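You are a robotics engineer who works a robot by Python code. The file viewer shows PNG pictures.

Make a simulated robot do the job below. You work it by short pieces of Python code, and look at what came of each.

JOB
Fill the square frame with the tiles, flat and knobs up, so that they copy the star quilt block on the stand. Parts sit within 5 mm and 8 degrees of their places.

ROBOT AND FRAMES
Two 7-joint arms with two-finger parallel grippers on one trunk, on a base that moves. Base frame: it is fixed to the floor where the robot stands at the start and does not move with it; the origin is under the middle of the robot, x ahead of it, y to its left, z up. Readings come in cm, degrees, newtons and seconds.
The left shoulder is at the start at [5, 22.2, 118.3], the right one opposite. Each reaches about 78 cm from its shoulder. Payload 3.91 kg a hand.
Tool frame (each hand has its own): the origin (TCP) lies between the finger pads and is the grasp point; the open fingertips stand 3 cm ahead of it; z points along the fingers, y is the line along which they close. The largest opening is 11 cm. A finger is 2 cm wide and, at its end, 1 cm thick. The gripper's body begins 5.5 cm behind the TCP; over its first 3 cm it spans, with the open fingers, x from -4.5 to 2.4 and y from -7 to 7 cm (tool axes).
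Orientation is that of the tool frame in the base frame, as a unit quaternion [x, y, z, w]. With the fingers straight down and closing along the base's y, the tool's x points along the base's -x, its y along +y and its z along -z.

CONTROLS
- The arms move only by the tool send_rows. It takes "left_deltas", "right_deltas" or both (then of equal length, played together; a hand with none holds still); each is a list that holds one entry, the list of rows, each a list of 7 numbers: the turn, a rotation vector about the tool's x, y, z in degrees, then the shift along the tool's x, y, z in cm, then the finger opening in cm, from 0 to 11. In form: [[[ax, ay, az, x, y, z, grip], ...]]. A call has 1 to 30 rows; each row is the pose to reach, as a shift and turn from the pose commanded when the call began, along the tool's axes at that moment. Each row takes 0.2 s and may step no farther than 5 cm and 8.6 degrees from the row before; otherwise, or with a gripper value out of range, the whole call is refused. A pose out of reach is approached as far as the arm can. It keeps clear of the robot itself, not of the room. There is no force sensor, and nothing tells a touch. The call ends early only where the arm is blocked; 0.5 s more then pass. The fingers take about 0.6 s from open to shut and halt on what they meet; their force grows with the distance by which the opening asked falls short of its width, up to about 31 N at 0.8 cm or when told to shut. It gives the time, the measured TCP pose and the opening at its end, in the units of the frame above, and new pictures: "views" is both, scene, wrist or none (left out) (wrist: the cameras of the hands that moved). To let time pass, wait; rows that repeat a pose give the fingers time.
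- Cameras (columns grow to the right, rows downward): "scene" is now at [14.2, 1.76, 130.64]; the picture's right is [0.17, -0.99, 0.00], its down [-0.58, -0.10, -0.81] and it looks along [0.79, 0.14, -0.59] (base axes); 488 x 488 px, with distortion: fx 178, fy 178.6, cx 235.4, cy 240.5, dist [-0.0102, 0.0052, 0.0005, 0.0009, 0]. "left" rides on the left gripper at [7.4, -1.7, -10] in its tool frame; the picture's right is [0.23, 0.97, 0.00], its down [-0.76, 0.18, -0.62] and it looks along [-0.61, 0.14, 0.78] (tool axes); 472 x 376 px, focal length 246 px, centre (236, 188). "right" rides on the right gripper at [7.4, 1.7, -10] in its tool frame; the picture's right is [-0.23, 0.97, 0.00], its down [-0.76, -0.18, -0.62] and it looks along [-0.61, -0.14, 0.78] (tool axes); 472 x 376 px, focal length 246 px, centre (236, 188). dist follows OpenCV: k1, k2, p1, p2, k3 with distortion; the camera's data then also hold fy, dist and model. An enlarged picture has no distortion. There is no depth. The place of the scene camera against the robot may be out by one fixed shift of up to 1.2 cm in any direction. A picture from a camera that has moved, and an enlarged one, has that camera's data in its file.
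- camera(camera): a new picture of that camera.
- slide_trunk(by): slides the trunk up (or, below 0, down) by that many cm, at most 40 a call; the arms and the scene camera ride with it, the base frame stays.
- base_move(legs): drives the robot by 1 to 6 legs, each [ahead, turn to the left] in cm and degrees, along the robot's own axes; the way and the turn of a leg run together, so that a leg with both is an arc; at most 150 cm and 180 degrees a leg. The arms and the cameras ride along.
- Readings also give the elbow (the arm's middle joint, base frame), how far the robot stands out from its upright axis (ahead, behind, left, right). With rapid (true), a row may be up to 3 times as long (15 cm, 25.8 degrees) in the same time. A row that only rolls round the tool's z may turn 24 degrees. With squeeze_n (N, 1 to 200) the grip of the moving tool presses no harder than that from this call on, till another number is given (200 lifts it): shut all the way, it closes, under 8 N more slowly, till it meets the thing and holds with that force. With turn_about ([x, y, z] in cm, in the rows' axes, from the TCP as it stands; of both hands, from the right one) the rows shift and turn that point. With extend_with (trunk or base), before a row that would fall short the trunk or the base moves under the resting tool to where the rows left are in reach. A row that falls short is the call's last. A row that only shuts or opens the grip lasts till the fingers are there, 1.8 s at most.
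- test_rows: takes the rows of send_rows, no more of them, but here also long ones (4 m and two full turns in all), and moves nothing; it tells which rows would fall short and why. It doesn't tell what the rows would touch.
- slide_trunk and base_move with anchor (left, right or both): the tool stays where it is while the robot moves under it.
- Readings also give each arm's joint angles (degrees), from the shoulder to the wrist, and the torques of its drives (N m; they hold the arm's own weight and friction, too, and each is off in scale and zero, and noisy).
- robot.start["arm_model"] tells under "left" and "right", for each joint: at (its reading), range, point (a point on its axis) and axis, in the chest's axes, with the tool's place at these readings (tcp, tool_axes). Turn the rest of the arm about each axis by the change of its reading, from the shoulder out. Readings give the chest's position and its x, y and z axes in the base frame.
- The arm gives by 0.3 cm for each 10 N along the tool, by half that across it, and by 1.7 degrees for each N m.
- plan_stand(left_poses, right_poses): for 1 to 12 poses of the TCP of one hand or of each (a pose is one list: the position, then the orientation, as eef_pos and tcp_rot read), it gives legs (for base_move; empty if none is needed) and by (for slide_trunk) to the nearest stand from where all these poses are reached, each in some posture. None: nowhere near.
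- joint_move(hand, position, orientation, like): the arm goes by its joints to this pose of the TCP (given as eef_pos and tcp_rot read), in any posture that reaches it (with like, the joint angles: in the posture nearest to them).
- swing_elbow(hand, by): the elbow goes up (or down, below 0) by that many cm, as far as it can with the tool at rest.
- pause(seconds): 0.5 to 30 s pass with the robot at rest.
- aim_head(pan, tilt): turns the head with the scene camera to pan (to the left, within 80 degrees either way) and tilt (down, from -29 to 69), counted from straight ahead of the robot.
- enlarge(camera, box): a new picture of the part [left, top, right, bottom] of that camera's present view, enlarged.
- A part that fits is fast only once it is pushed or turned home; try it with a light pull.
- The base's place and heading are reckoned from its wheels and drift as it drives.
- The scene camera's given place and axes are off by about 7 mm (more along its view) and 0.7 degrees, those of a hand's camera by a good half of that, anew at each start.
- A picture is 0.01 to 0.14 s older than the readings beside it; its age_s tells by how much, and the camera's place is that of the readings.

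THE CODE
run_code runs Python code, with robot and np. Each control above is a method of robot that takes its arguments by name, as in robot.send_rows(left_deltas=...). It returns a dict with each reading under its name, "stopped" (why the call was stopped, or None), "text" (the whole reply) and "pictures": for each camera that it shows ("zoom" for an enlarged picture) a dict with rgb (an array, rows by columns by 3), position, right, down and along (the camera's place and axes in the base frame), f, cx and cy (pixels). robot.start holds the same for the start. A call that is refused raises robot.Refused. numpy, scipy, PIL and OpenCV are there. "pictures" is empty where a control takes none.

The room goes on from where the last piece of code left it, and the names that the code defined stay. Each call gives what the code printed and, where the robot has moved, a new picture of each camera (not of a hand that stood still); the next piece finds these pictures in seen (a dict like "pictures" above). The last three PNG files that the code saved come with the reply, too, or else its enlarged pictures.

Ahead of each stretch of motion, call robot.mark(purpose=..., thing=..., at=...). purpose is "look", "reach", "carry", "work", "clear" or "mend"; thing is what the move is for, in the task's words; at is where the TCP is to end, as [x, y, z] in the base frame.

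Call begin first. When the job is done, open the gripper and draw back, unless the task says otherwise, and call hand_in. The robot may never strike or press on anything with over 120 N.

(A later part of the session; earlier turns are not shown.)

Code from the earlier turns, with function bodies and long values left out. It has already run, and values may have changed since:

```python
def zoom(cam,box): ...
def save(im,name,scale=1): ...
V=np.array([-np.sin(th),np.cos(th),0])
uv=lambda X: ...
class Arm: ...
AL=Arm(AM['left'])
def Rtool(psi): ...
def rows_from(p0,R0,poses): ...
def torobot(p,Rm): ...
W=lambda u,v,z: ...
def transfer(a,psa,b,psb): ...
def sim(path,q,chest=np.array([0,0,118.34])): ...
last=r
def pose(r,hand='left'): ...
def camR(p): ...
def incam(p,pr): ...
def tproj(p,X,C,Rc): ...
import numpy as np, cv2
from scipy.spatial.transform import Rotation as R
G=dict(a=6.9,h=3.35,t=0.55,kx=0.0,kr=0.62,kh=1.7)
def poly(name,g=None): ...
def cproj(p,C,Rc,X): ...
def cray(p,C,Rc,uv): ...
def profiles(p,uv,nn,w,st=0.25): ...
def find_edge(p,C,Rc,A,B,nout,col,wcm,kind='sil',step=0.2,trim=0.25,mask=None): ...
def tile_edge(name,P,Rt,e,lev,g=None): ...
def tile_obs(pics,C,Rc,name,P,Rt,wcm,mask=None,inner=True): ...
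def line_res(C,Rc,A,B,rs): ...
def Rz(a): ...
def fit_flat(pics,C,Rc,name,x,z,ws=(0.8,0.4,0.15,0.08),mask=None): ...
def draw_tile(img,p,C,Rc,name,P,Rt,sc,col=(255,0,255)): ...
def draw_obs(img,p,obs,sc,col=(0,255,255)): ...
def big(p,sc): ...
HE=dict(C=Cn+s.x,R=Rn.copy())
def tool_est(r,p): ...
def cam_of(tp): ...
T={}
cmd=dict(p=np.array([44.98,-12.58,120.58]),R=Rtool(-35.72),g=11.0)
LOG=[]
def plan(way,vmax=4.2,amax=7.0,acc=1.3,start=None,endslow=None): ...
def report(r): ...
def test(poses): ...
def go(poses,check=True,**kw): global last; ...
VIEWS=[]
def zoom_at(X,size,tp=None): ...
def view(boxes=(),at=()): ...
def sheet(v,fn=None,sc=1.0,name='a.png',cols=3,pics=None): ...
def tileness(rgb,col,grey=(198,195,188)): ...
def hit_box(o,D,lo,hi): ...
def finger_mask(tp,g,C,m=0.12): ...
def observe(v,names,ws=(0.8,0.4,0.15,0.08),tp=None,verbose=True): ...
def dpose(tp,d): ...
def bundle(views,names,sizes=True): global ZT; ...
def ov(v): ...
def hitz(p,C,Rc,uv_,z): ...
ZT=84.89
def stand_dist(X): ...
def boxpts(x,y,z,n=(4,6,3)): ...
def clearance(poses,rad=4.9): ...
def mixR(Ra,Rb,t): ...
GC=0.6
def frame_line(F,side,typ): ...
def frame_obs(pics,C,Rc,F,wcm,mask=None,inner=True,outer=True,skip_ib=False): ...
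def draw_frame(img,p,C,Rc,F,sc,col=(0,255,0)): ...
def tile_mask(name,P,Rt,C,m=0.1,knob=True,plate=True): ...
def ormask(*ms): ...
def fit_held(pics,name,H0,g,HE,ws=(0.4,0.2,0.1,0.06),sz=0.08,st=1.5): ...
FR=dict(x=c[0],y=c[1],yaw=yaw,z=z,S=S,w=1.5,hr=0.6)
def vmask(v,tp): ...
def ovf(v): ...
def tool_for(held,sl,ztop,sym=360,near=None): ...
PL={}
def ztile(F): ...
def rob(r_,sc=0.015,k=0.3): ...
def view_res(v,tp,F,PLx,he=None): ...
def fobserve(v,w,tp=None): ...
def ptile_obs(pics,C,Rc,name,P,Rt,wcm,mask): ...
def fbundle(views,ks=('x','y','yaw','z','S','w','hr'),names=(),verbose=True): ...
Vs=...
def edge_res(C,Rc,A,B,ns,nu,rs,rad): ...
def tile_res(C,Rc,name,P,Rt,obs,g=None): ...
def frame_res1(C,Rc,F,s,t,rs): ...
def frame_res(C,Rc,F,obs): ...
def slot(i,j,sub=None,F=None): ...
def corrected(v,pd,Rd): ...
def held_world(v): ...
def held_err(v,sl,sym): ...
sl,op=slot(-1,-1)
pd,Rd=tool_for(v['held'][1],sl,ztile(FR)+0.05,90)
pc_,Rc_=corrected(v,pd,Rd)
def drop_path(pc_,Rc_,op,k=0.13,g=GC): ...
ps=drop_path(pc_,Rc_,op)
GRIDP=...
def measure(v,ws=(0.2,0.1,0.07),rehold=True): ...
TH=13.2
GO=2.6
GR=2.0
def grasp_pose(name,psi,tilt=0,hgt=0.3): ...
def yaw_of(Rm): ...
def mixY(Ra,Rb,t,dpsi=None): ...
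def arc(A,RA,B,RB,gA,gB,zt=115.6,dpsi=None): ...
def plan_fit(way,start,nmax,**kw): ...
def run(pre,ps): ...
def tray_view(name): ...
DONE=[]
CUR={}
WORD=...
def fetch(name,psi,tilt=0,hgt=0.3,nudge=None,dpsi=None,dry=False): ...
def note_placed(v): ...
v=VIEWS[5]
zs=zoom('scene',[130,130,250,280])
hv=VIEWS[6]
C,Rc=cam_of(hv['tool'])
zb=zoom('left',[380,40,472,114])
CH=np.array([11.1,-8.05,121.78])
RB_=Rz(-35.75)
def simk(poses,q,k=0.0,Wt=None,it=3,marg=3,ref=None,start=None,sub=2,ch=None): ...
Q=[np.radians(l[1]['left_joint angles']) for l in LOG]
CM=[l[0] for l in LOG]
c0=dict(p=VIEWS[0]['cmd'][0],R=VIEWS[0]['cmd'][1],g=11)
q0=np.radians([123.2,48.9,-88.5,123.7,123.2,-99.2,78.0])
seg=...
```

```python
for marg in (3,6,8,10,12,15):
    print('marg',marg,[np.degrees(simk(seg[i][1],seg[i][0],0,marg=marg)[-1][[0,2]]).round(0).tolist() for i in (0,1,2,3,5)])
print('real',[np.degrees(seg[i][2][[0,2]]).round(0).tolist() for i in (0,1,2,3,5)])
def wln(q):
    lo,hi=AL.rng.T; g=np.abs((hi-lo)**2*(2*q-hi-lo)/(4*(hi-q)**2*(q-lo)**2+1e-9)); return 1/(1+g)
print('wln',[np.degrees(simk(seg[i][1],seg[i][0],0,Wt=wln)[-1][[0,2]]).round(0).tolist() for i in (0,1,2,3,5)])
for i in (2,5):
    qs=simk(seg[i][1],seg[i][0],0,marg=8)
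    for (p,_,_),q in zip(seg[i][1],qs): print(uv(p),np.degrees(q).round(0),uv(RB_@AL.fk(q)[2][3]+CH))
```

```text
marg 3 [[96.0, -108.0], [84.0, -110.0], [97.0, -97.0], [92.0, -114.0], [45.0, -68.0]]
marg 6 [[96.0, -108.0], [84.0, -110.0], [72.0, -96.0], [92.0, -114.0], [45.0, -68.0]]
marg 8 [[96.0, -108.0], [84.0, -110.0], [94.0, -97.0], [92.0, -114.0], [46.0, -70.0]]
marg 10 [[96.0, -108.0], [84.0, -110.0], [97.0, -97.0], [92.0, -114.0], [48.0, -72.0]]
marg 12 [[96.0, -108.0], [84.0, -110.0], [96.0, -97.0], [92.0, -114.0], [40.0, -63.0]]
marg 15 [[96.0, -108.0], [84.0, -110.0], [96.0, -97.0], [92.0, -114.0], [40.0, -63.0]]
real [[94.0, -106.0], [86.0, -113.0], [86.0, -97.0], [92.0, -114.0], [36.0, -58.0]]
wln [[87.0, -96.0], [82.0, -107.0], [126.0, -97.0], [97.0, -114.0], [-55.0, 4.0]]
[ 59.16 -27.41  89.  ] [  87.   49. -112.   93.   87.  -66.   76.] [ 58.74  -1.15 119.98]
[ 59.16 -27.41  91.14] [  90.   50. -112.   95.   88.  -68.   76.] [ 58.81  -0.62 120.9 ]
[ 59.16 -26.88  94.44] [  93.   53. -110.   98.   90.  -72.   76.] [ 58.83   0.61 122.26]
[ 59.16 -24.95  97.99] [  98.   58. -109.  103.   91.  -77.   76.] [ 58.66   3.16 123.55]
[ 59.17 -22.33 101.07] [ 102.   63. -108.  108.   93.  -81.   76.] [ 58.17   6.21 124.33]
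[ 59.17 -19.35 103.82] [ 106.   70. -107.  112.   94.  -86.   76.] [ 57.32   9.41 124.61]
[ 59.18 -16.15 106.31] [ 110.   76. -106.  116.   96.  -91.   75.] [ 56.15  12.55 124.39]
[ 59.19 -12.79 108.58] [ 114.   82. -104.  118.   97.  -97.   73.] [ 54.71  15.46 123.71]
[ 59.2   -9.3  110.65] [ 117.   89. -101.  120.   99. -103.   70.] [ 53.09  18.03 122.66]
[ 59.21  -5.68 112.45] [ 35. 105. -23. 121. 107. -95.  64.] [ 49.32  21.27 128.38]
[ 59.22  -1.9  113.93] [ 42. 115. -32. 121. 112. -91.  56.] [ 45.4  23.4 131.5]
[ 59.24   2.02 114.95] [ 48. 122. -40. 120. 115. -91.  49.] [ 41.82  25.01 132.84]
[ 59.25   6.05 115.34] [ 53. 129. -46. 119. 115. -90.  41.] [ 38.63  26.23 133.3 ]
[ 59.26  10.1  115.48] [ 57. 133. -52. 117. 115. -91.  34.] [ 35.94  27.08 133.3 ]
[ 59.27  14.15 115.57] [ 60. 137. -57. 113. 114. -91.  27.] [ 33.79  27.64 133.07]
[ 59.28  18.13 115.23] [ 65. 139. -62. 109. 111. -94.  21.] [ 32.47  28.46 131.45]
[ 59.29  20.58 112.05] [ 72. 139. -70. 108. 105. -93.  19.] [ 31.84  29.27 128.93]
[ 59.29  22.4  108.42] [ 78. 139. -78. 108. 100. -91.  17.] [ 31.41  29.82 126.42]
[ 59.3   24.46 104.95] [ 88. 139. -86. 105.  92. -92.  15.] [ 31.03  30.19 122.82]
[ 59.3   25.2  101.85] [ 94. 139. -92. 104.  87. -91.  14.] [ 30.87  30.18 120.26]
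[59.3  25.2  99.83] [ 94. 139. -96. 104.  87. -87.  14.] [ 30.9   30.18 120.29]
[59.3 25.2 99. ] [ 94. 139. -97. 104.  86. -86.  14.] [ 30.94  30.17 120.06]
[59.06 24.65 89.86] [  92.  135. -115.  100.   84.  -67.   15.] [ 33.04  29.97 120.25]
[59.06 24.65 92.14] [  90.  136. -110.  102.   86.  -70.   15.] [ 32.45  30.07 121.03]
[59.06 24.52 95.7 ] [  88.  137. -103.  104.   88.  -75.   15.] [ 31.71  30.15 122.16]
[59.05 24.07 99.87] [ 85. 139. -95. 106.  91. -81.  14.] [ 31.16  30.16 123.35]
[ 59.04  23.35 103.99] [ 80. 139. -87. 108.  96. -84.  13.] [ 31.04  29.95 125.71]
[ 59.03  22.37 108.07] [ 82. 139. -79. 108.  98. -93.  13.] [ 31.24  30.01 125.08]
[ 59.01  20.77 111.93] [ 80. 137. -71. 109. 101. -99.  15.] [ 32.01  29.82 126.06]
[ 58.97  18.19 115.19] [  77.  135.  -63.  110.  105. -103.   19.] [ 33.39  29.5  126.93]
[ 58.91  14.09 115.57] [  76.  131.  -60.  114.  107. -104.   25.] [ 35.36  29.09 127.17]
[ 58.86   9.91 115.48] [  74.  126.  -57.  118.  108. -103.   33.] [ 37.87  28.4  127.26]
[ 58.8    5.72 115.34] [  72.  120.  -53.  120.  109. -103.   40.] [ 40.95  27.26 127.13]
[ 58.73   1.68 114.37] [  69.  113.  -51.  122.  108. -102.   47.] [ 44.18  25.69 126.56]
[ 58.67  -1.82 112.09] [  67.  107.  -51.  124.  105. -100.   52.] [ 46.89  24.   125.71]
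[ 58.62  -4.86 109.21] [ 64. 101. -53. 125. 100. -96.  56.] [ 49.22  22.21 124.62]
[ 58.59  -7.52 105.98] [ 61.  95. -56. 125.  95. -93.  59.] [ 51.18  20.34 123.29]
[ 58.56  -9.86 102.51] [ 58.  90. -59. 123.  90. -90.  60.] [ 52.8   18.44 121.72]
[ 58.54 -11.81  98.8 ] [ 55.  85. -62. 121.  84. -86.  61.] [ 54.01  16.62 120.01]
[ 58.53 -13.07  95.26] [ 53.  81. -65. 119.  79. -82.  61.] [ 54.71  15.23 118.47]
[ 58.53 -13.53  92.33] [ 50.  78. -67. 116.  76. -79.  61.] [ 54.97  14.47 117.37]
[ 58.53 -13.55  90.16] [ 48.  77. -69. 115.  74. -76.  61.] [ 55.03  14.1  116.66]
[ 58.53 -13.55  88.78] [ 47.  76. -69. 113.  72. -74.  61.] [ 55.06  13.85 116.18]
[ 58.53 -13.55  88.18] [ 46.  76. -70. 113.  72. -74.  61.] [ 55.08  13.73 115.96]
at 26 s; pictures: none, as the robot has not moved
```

```python
STAND=np.array([[-3.2,84],[10.6,108.6],[12.0,108.6],[15,84]])
def armclear(q,ch):
    pts=AL.fk(q)[2]@RB_.T+ch; t=np.linspace(0,1,7)[:,None]
    up=pts[1]+t*(pts[3]-pts[1]); fo_=pts[3]+t*(pts[5]-pts[3])
    return min((stand_dist(up)-6.0).min(),(stand_dist(fo_)-np.array([6,5.5,4.5,4.2,4.2,4.5,5.5])).min())
def simq(poses,q,ch=None):
    ch=CH if ch is None else ch
    q=q.copy(); out=[]; x,Rm,_,_=AL.fk(q); pp,Rp=RB_@x+ch,RB_@Rm; err=0
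    for p,Rt,_ in poses:
        rv=R.from_matrix(Rp.T@Rt).as_rotvec()
        for j in (0.5,1):
            pj=RB_.T@(pp+(p-pp)*j-ch); Rj=RB_.T@Rp@cv2.Rodrigues(rv*j)[0]
            for i in range(2):
                x,Rm,pts,axs=AL.fk(q); e=np.r_[pj-x,20*cv2.Rodrigues(Rj@Rm.T)[0].ravel()]; J=np.vstack([np.cross(axs,x-pts).T,20*axs.T])
                q=q+J.T@np.linalg.solve(J@J.T+0.05*np.eye(6),e)
        pp,Rp=p,Rt; out.append(q.copy())
    return np.array(out)
def arc(A,RA,B,RB,gA,gB,zt=115.8,dpsi=None,tau=20,du=0,az=-35):
    a,b=uv(A),uv(B); f=lambda v:(v-a[1])/(b[1]-a[1]); um=lambda v:min(max(a[0]+(b[0]-a[0])*f(v),59),68)+tau*0.25+du
    zt=zt+tau*0.04
    v1=a[1]+0.38*(4-a[1]); v4=min(b[1]-0.8,19+0.62*(b[1]-19))
    pts=[A+[0,0,3.5],W(a[0]+(um(v1)-a[0])*0.55,v1,a[2]+0.68*(zt-a[2])),W(um(5),4,zt-0.4),W(um(17),16.5,zt),W(b[0]+(um(17)-b[0])*0.5,v4,zt-8.5),B+[0,0,3.5]]
    s=np.r_[0,np.cumsum(np.linalg.norm(np.diff(pts,axis=0),axis=1))]; s/=s[-1]
    ax=Rz(TH+az)@np.array([0,-1.,0])
    return [(p,R.from_rotvec(ax*np.radians(tau*l)).as_matrix()@mixY(RA,RB,t,dpsi),gA+(gB-gA)*t) for p,t,l in zip(pts,s,(0,0.45,1,1,0.55,0))]
def judge(ps,q,ch=None,show=False):
    ch=CH if ch is None else ch
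    qs=simq(ps,q,ch); mg=np.degrees(np.minimum(qs-AL.rng[:,0],AL.rng[:,1]-qs).min(0)); ac=[armclear(x,ch) for x in qs]
    if show:
        for (p,_,_),x,c in zip(ps,qs,ac): print(uv(p),np.degrees(x).round(0),uv(RB_@AL.fk(x)[2][3]+ch),round(c,1))
    return qs[-1],mg.round(0),round(min(ac),1)
def swivel(q,J1):
    q=q.copy(); p,Rm,_,_=AL.fk(q)
    for i in range(400):
        x,_,pts,axs=AL.fk(q); J=np.vstack([np.cross(axs,x-pts).T,20*axs.T]); n=np.linalg.svd(J)[2][-1]; d=np.radians(J1)-q[0]
        if abs(d)<2e-3: break
        q=AL.ik(p,Rm,q+n*np.sign(n[0]*d)*min(0.03,abs(d/n[0])),it=4)[0]
    return q
A,RA=cmd['p'],cmd['R']; sl,op=slot(1,-1); B=np.r_[sl[:2],ztile(FR)+1.4+3.3]; RB=Rtool(TH-45)
A2,RA2=grasp_pose('bD',-29,8)
for J1 in (36,60,75,90):
    qa=swivel(Q[5],J1); print('J1',J1,'elbow',uv(RB_@AL.fk(qa)[2][3]+CH),round(armclear(qa,CH),1))
    for tau in (0,12,22):
        ps=plan_fit(arc(A,RA,B,RB,1,1,tau=tau)+[(B,RB,1)],cmd,28,endslow=0.8); qb,mg,ac=judge(ps,qa)
        ps2=plan_fit(arc(A2,RA2,B,RB,1,1,tau=tau)[::-1]+[(A2,RA2,1)],dict(p=B,R=RB,g=1),28,endslow=0.8); qc,mg2,ac2=judge(ps2,qb)
        print('  tau',tau,len(ps),clearance(ps),np.degrees(qb).round(0),mg,ac,'| back',len(ps2),np.degrees(qc).round(0),mg2,ac2)
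```

```text
J1 36 elbow [ 54.57  14.04 114.59] -0.6
  tau 0 23 2.9 [  69.  104. -107.   64.  114.  -60.  -44.] [101.  26.  40.  22.  50.  13. 112.] -0.1 | back 24 [ 47.  51. -50.  78.  59. -82.  38.] [101.  25.  42.  41.  52.  12. 129.] 0.2
  tau 12 23 2.8 [  67.  104. -106.   64.  114.  -59.  -44.] [103.  25.  41.  22.  50.  26. 112.] -0.1 | back 24 [ 47.  51. -51.  78.  60. -81.  39.] [103.  24.  43.  41.  51.  19. 129.] 0.2
  tau 22 23 2.6 [  66.  104. -105.   64.  115.  -59.  -44.] [103.  24.  42.  22.  49.  30. 112.] -0.1 | back 24 [ 48.  51. -52.  78.  60. -81.  39.] [101.  23.  44.  40.  50.  22. 129.] 0.3
J1 60 elbow [ 55.6   13.24 117.43] 1.8
  tau 0 23 2.9 [  91.  106. -118.   64.  103.  -66.  -41.] [ 79.  30.  29.  22.  61.   2. 110.] 2.2 | back 24 [ 63.  56. -77.  78.  72. -71.  43.] [ 79.  30.  31.  41.  63.   5. 128.] 2.9
  tau 12 23 2.8 [  89.  106. -117.   64.  104.  -65.  -42.] [ 81.  30.  30.  22.  60.  14. 110.] 2.2 | back 24 [ 64.  56. -78.  78.  72. -71.  43.] [ 82.  29.  32.  41.  62.  16. 128.] 3.0
  tau 22 23 2.6 [  87.  106. -116.   64.  105.  -64.  -42.] [ 83.  29.  31.  22.  59.  24. 110.] 2.3 | back 24 [ 64.  56. -79.  78.  73. -71.  43.] [ 82.  28.  33.  40.  61.  26. 128.] 3.1
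J1 75 elbow [ 56.1   12.62 119.01] 3.2
  tau 0 23 2.9 [ 108.  109. -125.   64.   92.  -72.  -40.] [ 62.  32.  22.  22.  67.  -5. 109.] 3.6 | back 24 [ 74.  56. -94.  78.  79. -65.  45.] [ 62.  31.  25.  41.  72.  -2. 127.] 5.2
  tau 12 23 2.8 [ 106.  109. -124.   64.   94.  -71.  -41.] [ 64.  31.  23.  22.  70.   6. 109.] 3.6 | back 24 [ 75.  56. -95.  78.  79. -65.  45.] [ 65.  30.  26.  41.  72.   8. 127.] 5.4
  tau 22 23 2.6 [ 104.  108. -123.   64.   95.  -70.  -41.] [ 66.  30.  24.  22.  69.  16. 109.] 3.6 | back 24 [ 75.  56. -96.  78.  80. -65.  45.] [ 65.  29.  27.  40.  70.  18. 127.] 5.5
J1 90 elbow [ 56.58  11.78 120.78] 4.9
  tau 0 23 2.9 [ 127.  114. -128.   64.   79.  -81.  -41.] [ 43.  31.  19.  22.  68. -12. 108.] 5.1 | back 24 [  85.   55. -111.   78.   86.  -59.   46.] [ 44.  30.  22.  41.  72.  -9. 126.] 7.4
  tau 12 23 2.8 [ 125.  114. -128.   64.   80.  -80.  -41.] [ 45.  31.  19.  22.  73.  -1. 108.] 5.1 | back 24 [  85.   55. -112.   78.   87.  -58.   46.] [ 46.  30.  22.  41.  76.   1. 126.] 7.4
  tau 22 23 2.6 [ 123.  113. -127.   64.   82.  -79.  -41.] [ 47.  30.  20.  22.  77.   8. 108.] 5.1 | back 24 [  86.   55. -113.   78.   87.  -58.   46.] [ 47.  30.  22.  40.  76.  10. 126.] 7.4
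at 26 s; pictures: none, as the robot has not moved
```

```python
robot.mark(purpose='mend',thing='elbow too near the stand',at=cmd['p'].tolist())
last=robot.swing_elbow(hand='left',by=5); report(last); print(last['text'].split('\n')[-1])
CUR['v']=tray_view('bC')
```

```text
t 28.2 stopped None dp [-0.16 -0.1   0.13] dR [-0.1   0.13  0.06] grip 2.58 elbow uvz [ 56.39  12.41 119.15] q [79.7, 75.9, -107.8, 113.1, 75.9, -65.6, 63.8] chest z 121.81
head pan, tilt: [51.9, 44.9]
view 7 est-cmd [-0.18 -0.21  0.05] [-0.09  0.1   0.09]
{'bC': [0.04, -0.11, -0.1]}
tile in tool [-0.192  0.149  3.318] dz 0.031 +- 0.015 [(0, 0, 21), (1, 1, 72), (2, 1, 80), (3, 0, 34)] 0.0018
at 28 s; pictures: scene, a.png
```

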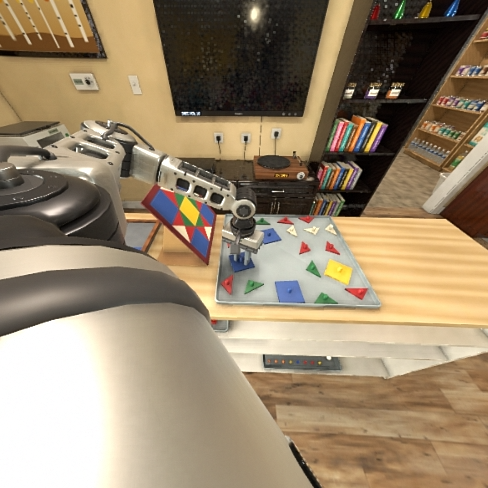

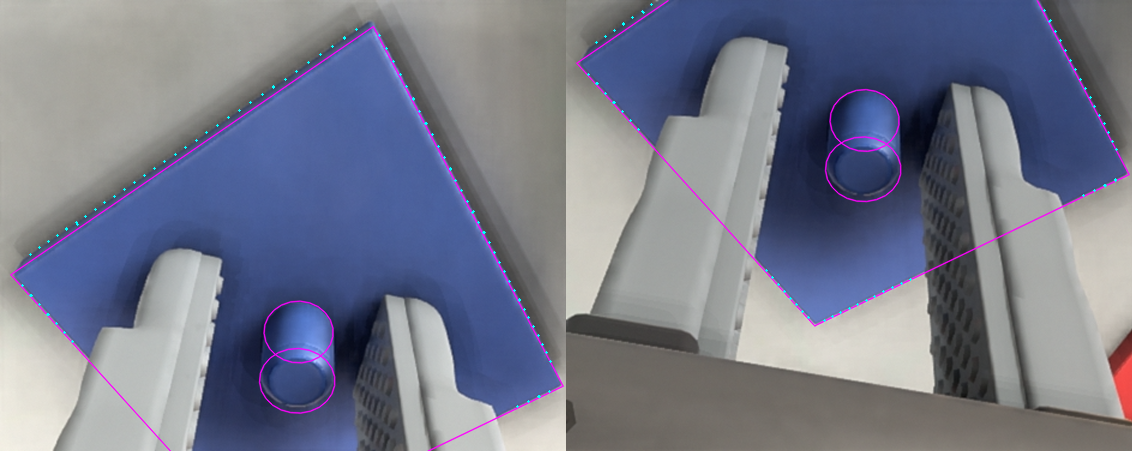

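```python
def chest(): return np.r_[CH[:2],np.mean([l[1]['chest position'][2] for l in LOG[-2:]]) if abs(LOG[-1][1]['chest position'][2]-LOG[-2][1]['chest position'][2])<0.3 else LOG[-1][1]['chest position'][2]]
def best_path(mk,start,nmax,rad,J1want=None):
    q=np.radians(last['left_joint angles']); res=[]
    for tau in (14,21,28):
        for du in (-2,1,4):
            ps=plan_fit(mk(tau,du),start,nmax,endslow=0.8); qe,mg,ac=judge(ps,q,chest()); c=clearance(ps,rad)
            m2=mg.copy(); m2[3]+=5
            cost=np.sum(np.maximum(13-m2,0)**2)*0.1+max(4-ac,0)**2+3*max(2.6-c,0)**2+0.03*tau+0.1*abs(du)+0.2*len(ps)+5*(len(ps)>nmax)
            if J1want is not None: cost+=J1want(qe)
            res.append((cost,tau,du,ps,qe,mg,ac,c))
    cost,tau,du,ps,qe,mg,ac,c=min(res,key=lambda r:r[0])
    print('tau',tau,'du',du,'rows',len(ps),'q end',np.degrees(qe).round(0),'margins',mg,'arm clear',ac,'hand clear',c)
    assert ac>2.0 and c>2.0 and mg.min()>2
    return ps
KO=0.13; HOV=1.4
def hover_view():
    v=view(GRIDP); v['held']=(CUR['name'],CUR['held']); v['placed']=list(PL); return v
def placed_report(v):
    out={}
    for k in v.get('pobs',{}):
        sl,sym=SL[k]; e=Rz(-FR['yaw'])@np.r_[PL[k][:2]-sl[:2],0]; C,Rc=cam_of(v['fit'])
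        r_=tile_res(C,Rc,k,np.r_[PL[k][:2],ztile(FR)],Rz(PL[k][2]),v['pobs'][k])
        out[k]=[round(float(e[0]),2),round(float(e[1]),2),round(float((PL[k][2]-sl[2]+sym/2)%sym-sym/2),1),len(r_),round(float(np.median(np.abs(r_))),3)]
    print(' placed (du,dv,dyaw,n,res)',out)
def measure(v,first=True,ws=(0.3,0.15,0.08)):
    k,Hh=v['held']
    if first: Hn,x,sd,hobs,res=fit_held(v['z'],k,Hh,v['r']['left_gripper_width'],HE,ws=(0.35,0.18,0.1,0.06),sz=0.06,st=0.7)
    else: Hn,x,sd,hobs,res=fit_held(v['z'],k,Hh,v['r']['left_gripper_width'],HE,ws=(0.1,0.06),sz=0.02,st=0.3)
    v['held']=(k,Hn); v['hobs']=hobs
    print('held moved',x.round(3),'sd',sd.round(3),[(e,l,len(r_)) for e,l,r_ in hobs],np.median(np.abs(res)).round(4))
    PL0=dict(PL)
    for w in ws:
        fobserve(v,w); cur=dict(PL); nm=[k for k in v['pobs'] if sum(len(o[2]) for o in v['pobs'][k])>12]
        s,sd=fbundle([v],ks=(),names=nm,verbose=False)
    C,Rc=cam_of(v['fit'])
    print('fit-cmd',(v['fit'][0]-v['cmd'][0]).round(3),np.degrees(R.from_matrix(v['fit'][1]@v['cmd'][1].T).as_rotvec()).round(2),'dv',v['dv'].round(2),'sd',sd[:6].round(3))
    print(' rails',[(s_,t,len(r_),float(np.median(frame_res1(C,Rc,FR,s_,t,r_)).round(3))) for s_,t,r_ in v['fobs']])
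    placed_report(v); print('ERR',held_err(v,CUR['sl'],CUR['sym']))
def ovf(v):
    tp=v.get('fit') or v['tool']; C,Rc=cam_of(tp)
    def fn(im,p,sc):
        draw_frame(im,p,C,Rc,FR,sc); draw_obs(im,p,v['fobs'],sc,(255,255,0))
        for k in v.get('placed',[]):
            draw_tile(im,p,C,Rc,k,np.r_[PL[k][:2],ztile(FR)],Rz(PL[k][2]),sc,(255,255,255)); draw_obs(im,p,v['pobs'].get(k,[]),sc,(0,0,0))
        if 'held' in v:
            k,(P,Rt)=v['held']; draw_tile(im,p,C,Rc,k,tp[0]+tp[1]@P,tp[1]@Rt,sc); draw_obs(im,p,v['hobs'],sc)
    return fn
SL={'bB':(slot(-1,-1)[0],90)}
def carry(i,j,sub=None,psi=None,dpsi=None,dry=False):
    name=CUR['name']; Hn=CUR['v']['inhand']; A0,RA0=grasp_pose(name,CUR['psi'],CUR['tilt'],CUR['hgt'])
    Pd=RA0.T@(np.r_[T[name][:2],ZT]-A0); RA=cmd['R']; d=RA@(Hn[0]-Pd); A=cmd['p']+d; assert np.linalg.norm(d)<0.9
    sym=90 if sub is None else 360; sl,op=slot(i,j,sub); held=(Pd,Hn[1])
    B,RB=tool_for(held,sl,ztile(FR)+HOV,sym,near=Rtool(TH+(psi or 0))); B=B+op*KO
    print('corr',d.round(2),'psi at frame',round(yaw_of(RB)-TH,1))
    pre=[(A,RA,1.7),(A,RA,GC)]
    ps=best_path(lambda tau,du:arc(A,RA,B,RB,GC,GC,dpsi=dpsi,tau=tau,du=du)+[(B,RB,GC)],dict(p=A,R=RA,g=GC),28,4.9 if sub is None else 3.8)
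    if dry: print(test(ps[-30:])); return
    CUR.update(held=held,sl=sl,op=op,sym=sym); SL[name]=(sl,sym)
    robot.mark(purpose='carry',thing=WORD[name[0]],at=(B-[0,0,HOV]).tolist())
    run(pre,ps); v=hover_view(); CUR['v']=v; measure(v); sheet(v,ovf(v),1.0,cols=3,pics=v['z'][:6])
carry(1,-1,psi=-45)
```

```text
corr [ 0.22  0.1  -0.02] psi at frame -44.8
tau 21 du 1 rows 23 q end [ 110.  110. -125.   63.   91.  -73.  -40.] margins [ 60.  31.  22.  23.  73.  13. 110.] arm clear 4.0 hand clear 2.6
t 34.1 stopped None dp [-0.08 -0.02 -0.11] dR [-0.06  0.12  0.01] grip 1.05 elbow uvz [ 45.51  25.01 117.81] q [109.6, 110.2, -124.4, 63.7, 91.2, -73.1, -40.4] chest z 121.82
view 8 est-cmd [-0.03  0.04 -0.16] [-0.1   0.11 -0.01]
held moved [ 0.037  0.033 -0.     0.001  0.139  0.09 ] sd [0.005 0.006 0.016 0.305 0.35  0.109] [(0, 0, 21), (1, 1, 78), (2, 1, 77), (3, 0, 35)] 0.0016
fit-cmd [ 0.04   0.002 -0.139] [-0.11  0.11  0.04] dv [ 0.07 -0.04  0.02 -0.01  0.01  0.05] sd [0.032 0.022 0.038 0.088 0.09  0.068]
 rails [(0, 'ib', 43, 0.002), (0, 'it', 43, 0.013), (0, 'ot', 55, 0.001), (3, 'ib', 33, 0.007), (3, 'it', 33, 0.011), (3, 'ot', 60, 0.005)]
 placed (du,dv,dyaw,n,res) {}
ERR [-0.065  0.08   1.261  0.133  0.135 -0.059]
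at 34 s; pictures: scene, left, a.png
```

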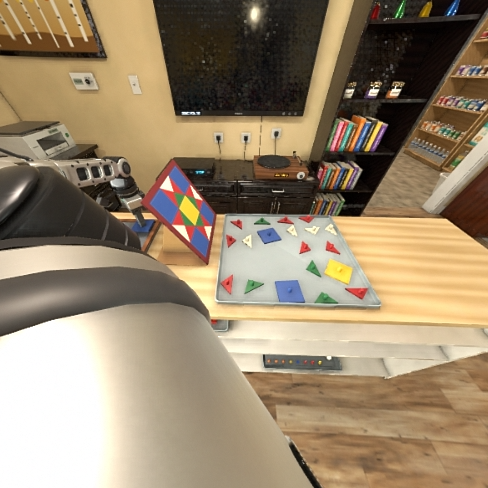

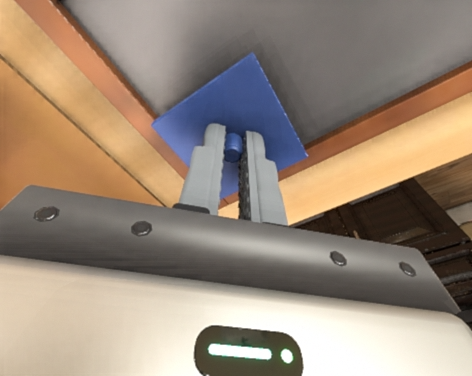

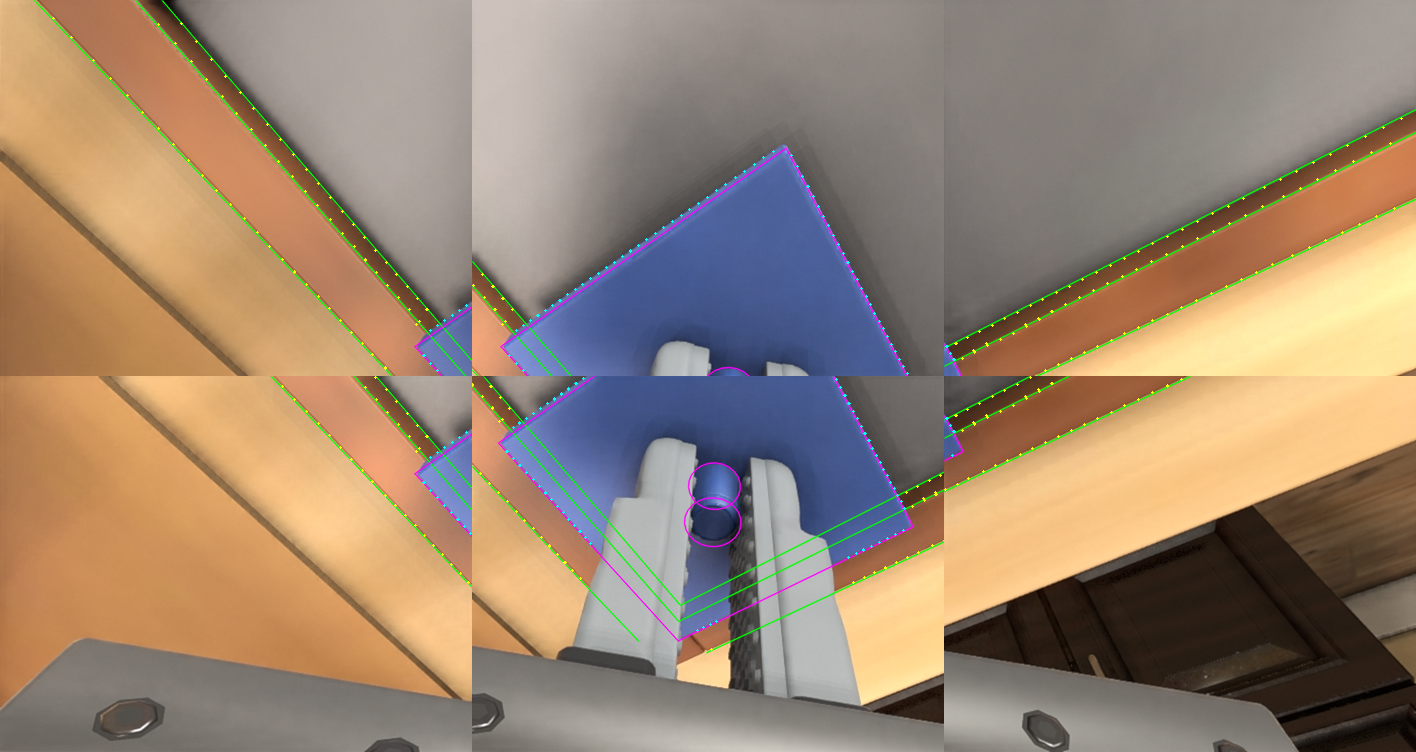

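```python
def drop(dz=0.02,k=None,extra=(0,0,0)):
    v=CUR['v']; name=CUR['name']; sl=CUR['sl']
    pd,Rd=tool_for(v['held'][1],sl,ztile(FR)+dz,CUR['sym']); pc_,Rc_=corrected(v,pd,Rd); pc_=pc_+Rz(FR['yaw'])@np.array(extra,float)
    print('drop',(pc_-cmd['p']).round(2),np.degrees(R.from_matrix(Rc_@cmd['R'].T).as_rotvec()).round(2))
    assert np.linalg.norm((pc_-cmd['p'])[:2])<0.9
    robot.mark(purpose='carry',thing=WORD[name[0]],at=pc_.tolist())
    go(drop_path(pc_,Rc_,CUR['op'],KO if k is None else k)); CUR['held']=v['held'][1]; CUR['hover']=v
    v=hover_view(); CUR['v']=v; measure(v,first=False); sheet(v,None,1.5,cols=2,pics=[v['z'][6],v['z'][4]])
drop()
```

```text
drop [ 0.07 -0.06 -1.24] [-0.03 -0.15 -0.13]
t 35.4 stopped None dp [-0.12 -0.11  0.01] dR [-0.04  0.26  0.14] grip 1.05 elbow uvz [ 45.72  24.79 117.41] q [110.5, 109.4, -127.8, 62.8, 92.6, -70.9, -40.6] chest z 121.82
view 9 est-cmd [-0.11 -0.11 -0.02] [-0.07  0.22  0.15]
held moved [ 0.002  0.003 -0.004  0.096  0.048 -0.005] sd [0.005 0.005 0.012 0.211 0.229 0.1  ] [(0, 0, 21), (1, 1, 78), (2, 1, 78), (3, 0, 35)] 0.0014
fit-cmd [ 0.014 -0.091  0.013] [-0.05  0.21  0.18] dv [ 0.12  0.02  0.04  0.02 -0.    0.03] sd [0.034 0.022 0.037 0.089 0.092 0.074]
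 rails [(0, 'ib', 40, 0.003), (0, 'it', 52, 0.014), (0, 'ot', 47, 0.003), (3, 'ib', 33, 0.006), (3, 'it', 32, 0.011), (3, 'ot', 54, 0.007)]
 placed (du,dv,dyaw,n,res) {}
ERR [-0.048 -0.081  0.168  0.135 -0.014 -0.13 ]
at 35 s; pictures: scene, left, a.png
```

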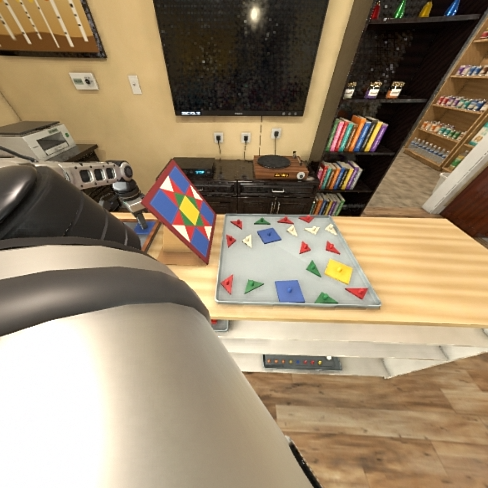

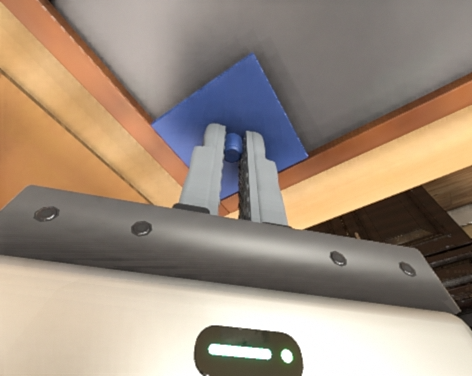

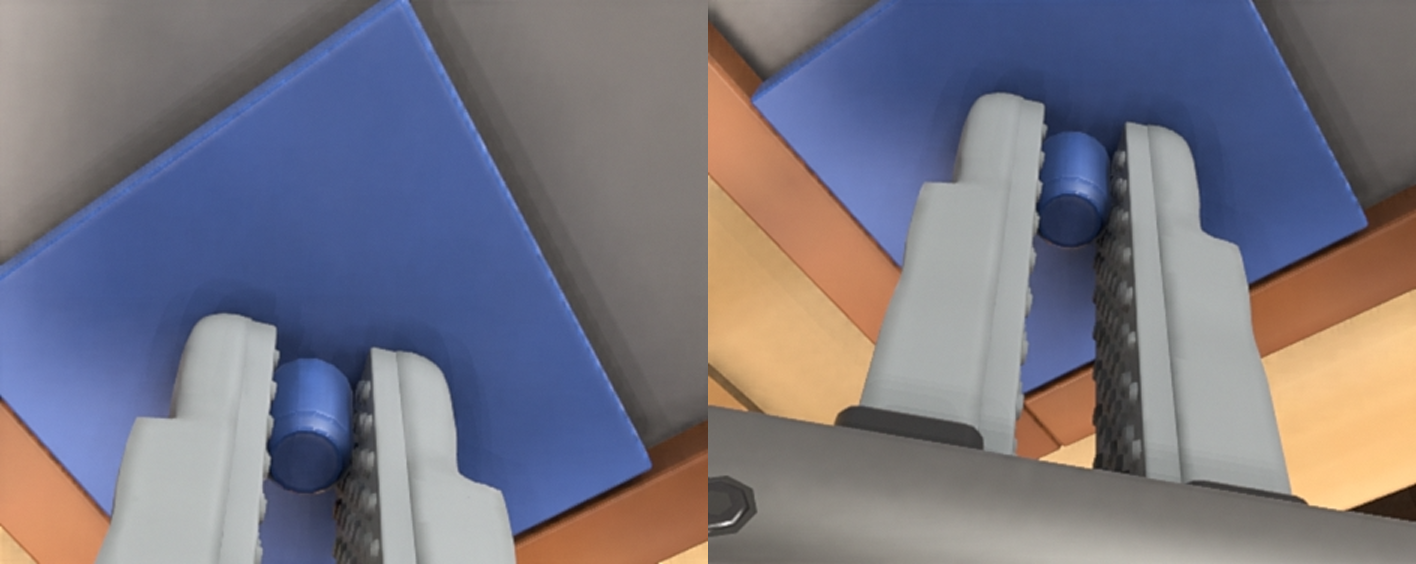

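```python
def fetch(name,psi,tilt=0,hgt=0.3,nudge=None,dpsi=None,dry=False):
    A,RA=grasp_pose(name,psi,tilt,hgt); nd=Rz(FR['yaw'])@np.array(nudge,float) if nudge is not None else np.zeros(3)
    B=cmd['p']+nd; RB=cmd['R']; v=CUR['v']; old=CUR['name']
    pre=([(B,RB,cmd['g'])] if nudge is not None else [])+[(B,RB,GR)]
    ps=best_path(lambda tau,du:arc(A,RA,B,RB,GO,GR,dpsi=dpsi,tau=tau,du=du)[::-1]+[(A,RA,GO)],dict(p=B,R=RB,g=GR),30-len(pre),0)
    if dry: print(test(ps[-30:])); return
    robot.mark(purpose='reach',thing=WORD[name[0]],at=A.tolist())
    run(pre,ps)
    note_placed(v); PL[old][:2]+=0.5*nd[:2]
    CUR.clear(); CUR.update(name=name,psi=psi,tilt=tilt,hgt=hgt); CUR['v']=tray_view(name)
SH=RB_@np.array([5,22.22,0])+CH; print(uv(SH))
print({k:(uv(np.r_[t[:2],0])[:2].round(1).tolist(),round(float((t[2]-TH+180)%360-180)),round(float(np.linalg.norm(t[:2]-SH[:2])),1)) for k,t in T.items() if k not in DONE})
fetch('bD',-29,tilt=8,hgt=0.22,nudge=(0.04,0.04,-0.14))
```

```text
[ 29.01   0.45 121.78]
{'rA': ([49.8, -9.6], 87, 23.1), 'gA': ([49.6, -16.8], 30, 26.9), 'bA': ([48.0, -27.5], -85, 33.8), 'gB': ([46.2, -36.8], 3, 41.0), 'rB': ([48.4, -47.2], -177, 51.5), 'y': ([55.8, -44.2], -122, 52.1), 'gC': ([56.4, -36.2], 98, 45.8), 'bC': ([58.5, -13.6], -70, 32.7), 'rC': ([68.0, -9.6], -80, 40.2), 'wA': ([67.9, -15.7], 91, 42.1), 'bD': ([71.3, -23.8], -69, 48.8), 'rD': ([65.2, -36.0], -111, 51.3), 'rE': ([65.6, -45.0], 111, 58.3), 'rF': ([77.8, -12.1], -43, 50.4), 'gD': ([79.8, -21.8], 4, 55.5), 'rG': ([80.7, -31.5], -8, 60.7), 'wB': ([74.5, -33.0], 92, 56.4), 'wC': ([74.3, -40.9], -171, 61.4), 'rH': ([79.7, -41.6], 178, 65.8), 'wD': ([75.7, -48.7], 89, 67.8)}
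tau 21 du 1 rows 25 q end [  78.   56. -101.   78.   82.  -63.   45.] margins [ 60.  30.  21.  42.  72.  15. 126.] arm clear 6.3 hand clear 3.0
t 41.2 stopped None dp [-0.06  0.14  0.09] dR [-0.29  0.05  0.22] grip 2.57 elbow uvz [ 58.85   2.78 117.77] q [78.1, 56.3, -100.9, 78.0, 81.7, -62.5, 45.5] chest z 121.87
view 10 est-cmd [-0.05  0.12  0.09] [-0.25  0.01  0.17]
{'wA': [0.02, -0.09, 0.41], 'bD': [0.01, -0.14, -0.03], 'rD': [0.05, -0.12, -0.12], 'rF': [0.21, -0.04, 0.01], 'gD': [-0.24, 0.02, -2.59], 'wB': [-0.05, -0.12, 0.62]}
tile in tool [ 0.028 -0.215  3.398] dz 0.048 +- 0.016 [(0, 0, 21), (1, 1, 65), (2, 1, 80), (2, 0, 82), (3, 0, 37)] 0.0011
at 41 s; pictures: scene, left, a.png
```

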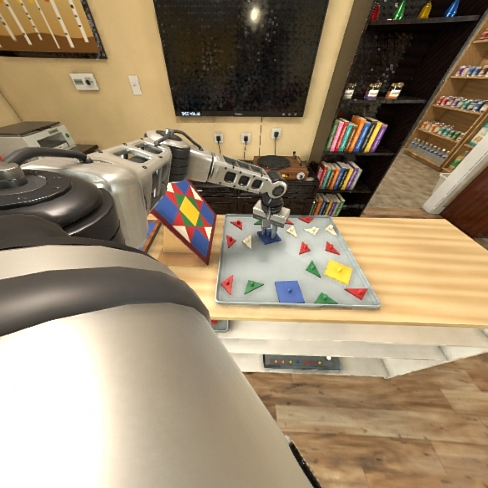

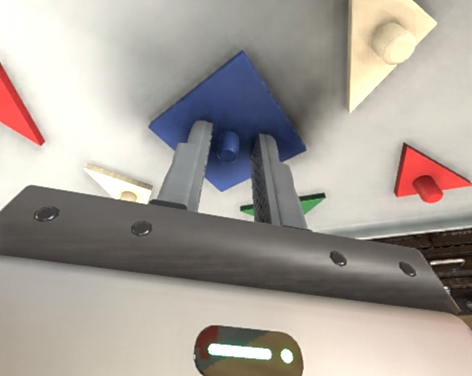

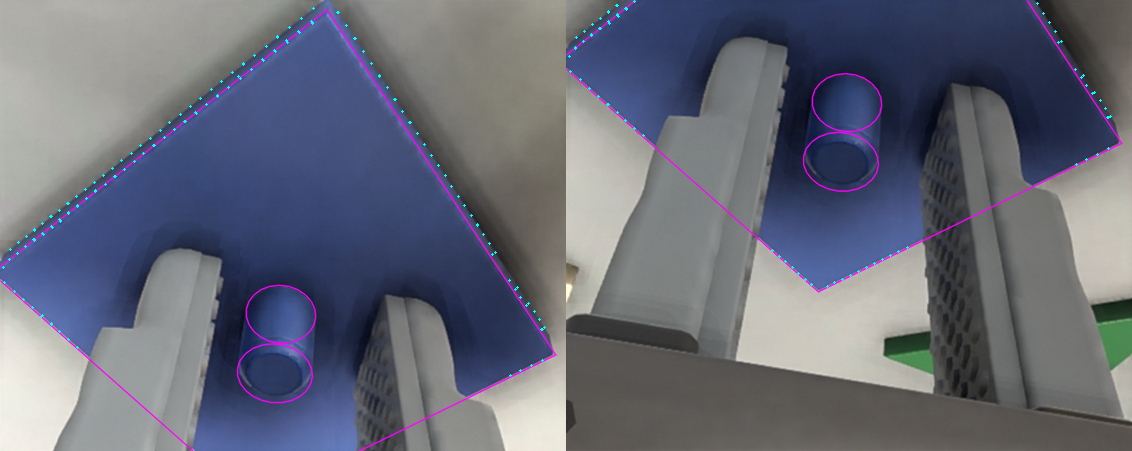

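```python
_go0=go
def go(poses,check=True,**kw):
    q0=np.radians(last['left_joint angles']); c0=dict(cmd); r=_go0(poses,check,**kw); LOG[-1][1]['path']=(q0,c0,poses); return r
def upd_T(v,ks):
    for k in ks:
        if k in v['seen']: T[k]=v['seen'][k]
upd_T(CUR['v'],['gD','rF','wA','wB'])
HOV=1.25
def carry(i,j,sub=None,psi=None,dpsi=None,dry=False):
    name=CUR['name']; Hn=CUR['v']['inhand']; A0,RA0=grasp_pose(name,CUR['psi'],CUR['tilt'],CUR['hgt'])
    Pd=RA0.T@(np.r_[T[name][:2],ZT]-A0); RA=cmd['R']; d=RA@(Hn[0]-Pd); A=cmd['p']+d; assert np.linalg.norm(d)<0.9
    sym=90 if sub is None else 360; sl,op=slot(i,j,sub); held=(Pd,Hn[1])
    B,RB=tool_for(held,sl,ztile(FR)+HOV,sym,near=Rtool(TH+(psi or 0))); B=B+op*KO
    print('corr',d.round(2),'psi at frame',round(yaw_of(RB)-TH,1))
    pre=[(A,RA,1.7),(A,RA,GC)]; B1=B+[0,0,0.45]
    ps=best_path(lambda tau,du:arc(A,RA,B,RB,GC,GC,dpsi=dpsi,tau=tau,du=du)+[(B1,RB,GC)],dict(p=A,R=RA,g=GC),26,4.9 if sub is None else 3.8)
    ps+=[(B+[0,0,0.2],RB,GC),(B,RB,GC)]
    if dry: print(test(ps[-30:])); return
    CUR.update(held=held,sl=sl,op=op,sym=sym); SL[name]=(sl,sym)
    robot.mark(purpose='carry',thing=WORD[name[0]],at=(B-[0,0,HOV]).tolist())
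    run(pre,ps); v=hover_view(); CUR['v']=v; measure(v); sheet(v,ovf(v),1.0,cols=3,pics=v['z'][:6])
carry(1,1,psi=41)
```

```text
corr [ 0.04 -0.23 -0.04] psi at frame 41.2
tau 14 du 4 rows 26 q end [ 127.  114. -122.   39.   76.  -73.   21.] margins [ 43.  30.  25.  37.  81.  13. 119.] arm clear 6.5 hand clear 2.4
t 47.6 stopped None dp [-0.25  0.1  -0.01] dR [ 0.18  0.13 -0.08] grip 1.1 elbow uvz [ 44.36  24.72 114.27] q [127.3, 115.2, -121.5, 40.1, 75.1, -73.0, 20.8] chest z 121.66
view 11 est-cmd [-0.19  0.03 -0.04] [ 0.17  0.16 -0.14]
held moved [ 0.057  0.047 -0.006 -0.25   0.048  0.573] sd [0.006 0.007 0.017 0.257 0.274 0.114] [(0, 0, 27), (1, 1, 81), (2, 1, 80), (2, 0, 84), (3, 0, 31)] 0.0027
fit-cmd [-0.123 -0.031 -0.038] [ 0.14  0.14 -0.14] dv [ 0.07 -0.06  0.   -0.02 -0.02  0.  ] sd [0.025 0.036 0.035 0.086 0.089 0.073]
 rails [(0, 'ib', 34, 0.003), (0, 'it', 34, -0.005), (0, 'ot', 60, -0.0), (1, 'ib', 36, -0.006), (1, 'it', 32, 0.012), (1, 'ot', 55, -0.002)]
 placed (du,dv,dyaw,n,res) {}
ERR [-0.205 -0.074  1.206  0.431  0.15   0.076]
at 48 s; pictures: scene, left, a.png
```

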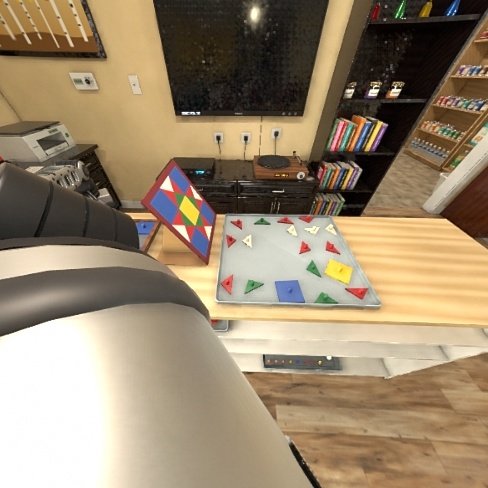

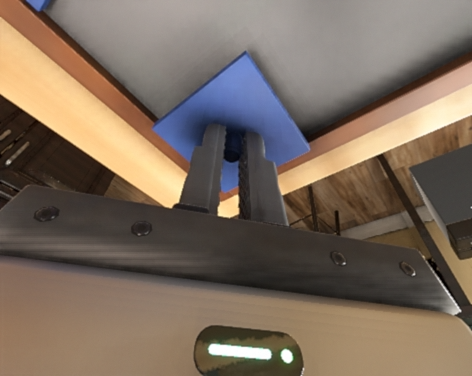

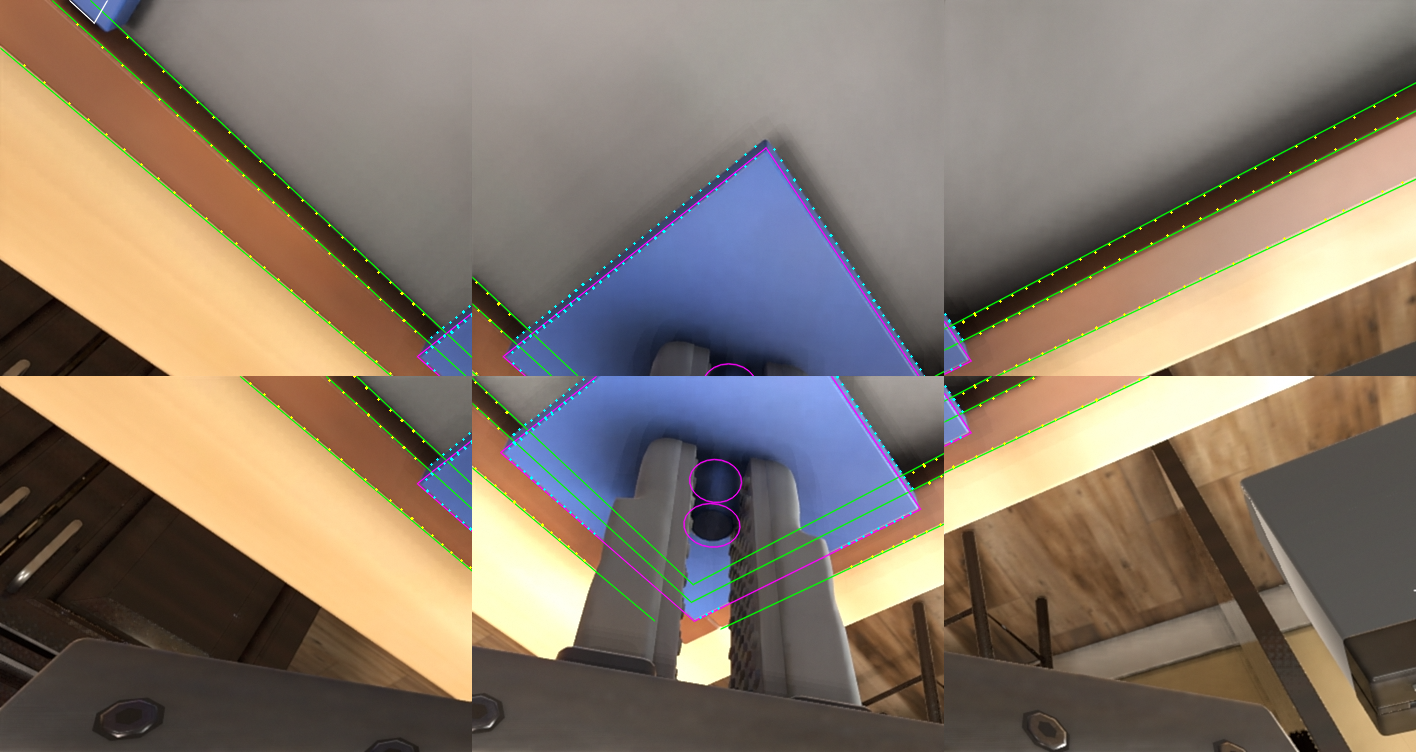

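```python
FV=[v for v in VIEWS if 'fobs' in v]
s_=fbundle(FV+[Vs],names=[])
for k,(i,j) in (('bB',(-1,-1)),('bC',(1,-1)),('bD',(1,1))): SL[k]=(slot(i,j)[0],90)
for vv in FV:
    print(held_err(vv,SL[vv['held'][0]][0],90))
CUR['sl'],CUR['op']=slot(1,1)
drop(dz=0.0)
```

```text
{'x': (56.996, 0.028), 'y': (45.923, 0.03), 'yaw': (13.901, 0.041), 'z': (85.749, 0.036), 'S': (10.502, 0.015), 'w': (1.47, 0.007), 'hr': (0.749, 0.01)}
[[ 0.03  0.01 -0.    0.01  0.02 -0.01]
 [-0.05  0.01 -0.02 -0.01  0.02 -0.01]
 [-0.06 -0.01  0.06  0.03  0.01  0.04]
 [ 0.03 -0.03  0.01 -0.01  0.01  0.05]
 [ 0.09  0.03  0.02  0.02  0.    0.03]
 [ 0.04 -0.07 -0.01 -0.02 -0.01 -0.  ]
 [-0.22  0.33 -0.01 -0.05  0.04  0.77]]
[ 0.237  0.486 10.023  0.025 -0.217  0.361]
[ 0.13  -0.011  1.692  0.036  0.006 -0.448]
[-0.028  0.049  0.026  0.373  0.609 -0.262]
[-0.058  0.074  1.254  0.135  0.14  -0.056]
[-0.039 -0.088  0.159  0.139 -0.008 -0.128]
[-0.197 -0.067  1.198  0.43   0.154  0.07 ]
drop [ 0.16  0.11 -1.2 ] [ 0.1  -0.13 -0.43]
t 48.8 stopped None dp [-0.12 -0.01  0.02] dR [ 0.01  0.25 -0.27] grip 1.08 elbow uvz [ 44.88  24.18 113.63] q [130.8, 114.5, -125.4, 37.3, 75.5, -71.5, 19.1] chest z 121.66
view 12 est-cmd [-0.09 -0.06  0.03] [ 0.06  0.23 -0.34]
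held moved [ 0.004  0.001 -0.002  0.003  0.026 -0.028] sd [0.006 0.006 0.012 0.19  0.197 0.106] [(0, 0, 27), (1, 1, 81), (2, 1, 80), (2, 0, 85), (3, 0, 31)] 0.0027
fit-cmd [-0.087 -0.129  0.01 ] [ 0.04  0.22 -0.31] dv [ 0.01 -0.07 -0.02 -0.02 -0.01  0.03] sd [0.026 0.037 0.034 0.088 0.089 0.079]
 rails [(0, 'ib', 36, -0.001), (0, 'it', 50, -0.006), (0, 'ot', 54, -0.002), (1, 'ib', 32, -0.008), (1, 'it', 52, -0.012), (1, 'ot', 47, -0.005)]
 placed (du,dv,dyaw,n,res) {}
ERR [ 0.044 -0.107  0.055 -0.193  0.124  0.085]
at 49 s; pictures: scene, left, a.png
```

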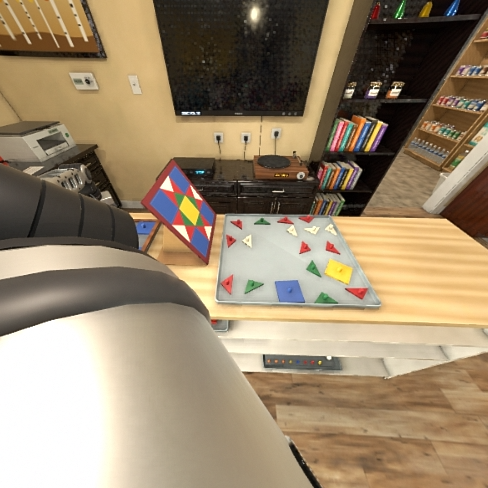

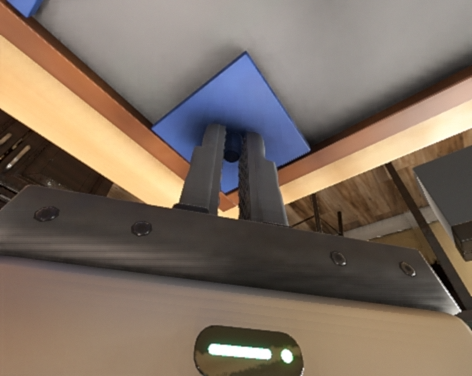

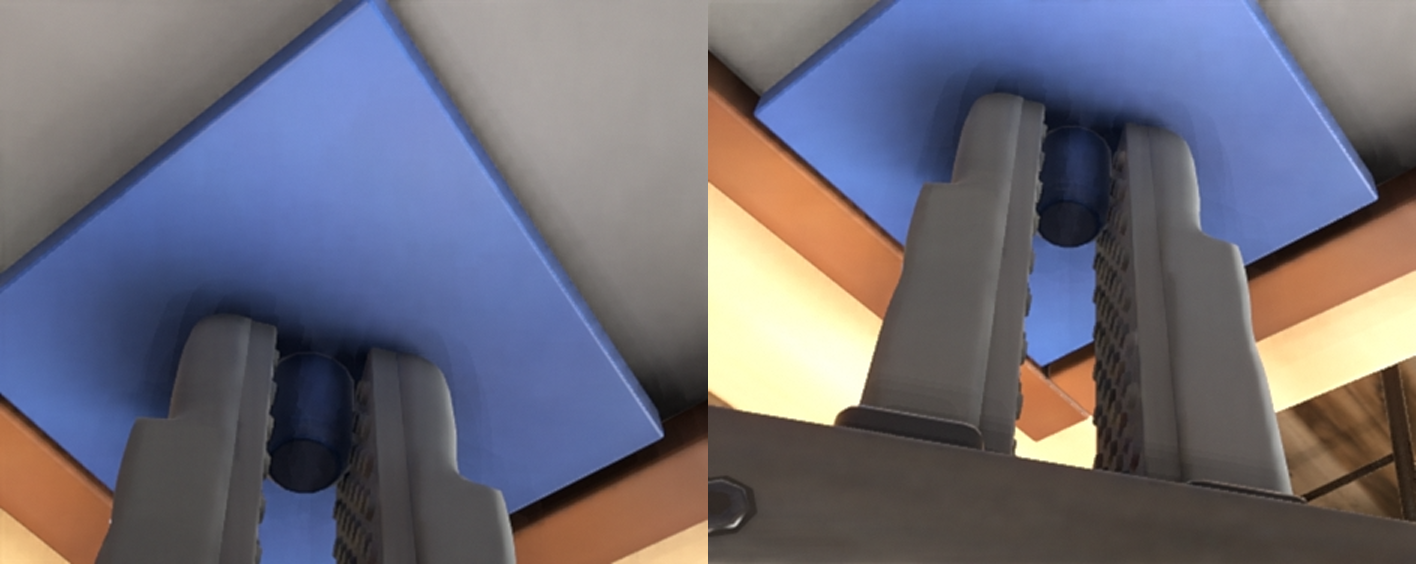

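```python
def nudge(du,dv,dz=0,dyaw=0):
    d=Rz(FR['yaw'])@np.array([du,dv,dz],float); Rn_=Rz(dyaw)@cmd['R']
    robot.mark(purpose='work',thing=WORD[CUR['name'][0]],at=(cmd['p']+d).tolist())
    CUR['held']=CUR['v']['held'][1]
    go([(cmd['p']+d,Rn_,GC)]); v=hover_view(); CUR['v']=v; measure(v,first=False); sheet(v,None,1.5,cols=2,pics=[v['z'][6],v['z'][4]])
nudge(-0.02,0.13,-0.02,0.1)
```

```text
t 49.4 stopped None dp [-0.06 -0.13 -0.  ] dR [-0.    0.24 -0.27] grip 1.08 elbow uvz [ 45.25  24.43 113.72] q [131.3, 114.3, -125.8, 36.5, 75.6, -71.3, 18.7] chest z 121.66
view 13 est-cmd [-0.06 -0.18  0.04] [ 0.01  0.22 -0.32]
held moved [ 0.001  0.001 -0.004 -0.012  0.007 -0.01 ] sd [0.006 0.006 0.012 0.189 0.197 0.106] [(0, 0, 27), (1, 1, 81), (2, 1, 80), (2, 0, 85), (3, 0, 31)] 0.0025
fit-cmd [-0.079 -0.204  0.009] [-0.    0.25 -0.32] dv [-0.02 -0.03 -0.03 -0.01  0.02  0.01] sd [0.025 0.037 0.034 0.088 0.088 0.078]
 rails [(0, 'ib', 34, 0.002), (0, 'it', 54, -0.006), (0, 'ot', 53, 0.001), (1, 'ib', 33, -0.003), (1, 'it', 53, -0.01), (1, 'ot', 47, -0.004)]
 placed (du,dv,dyaw,n,res) {}
ERR [ 0.012 -0.052  0.03  -0.111  0.17   0.133]
at 49 s; pictures: scene, a.png
```

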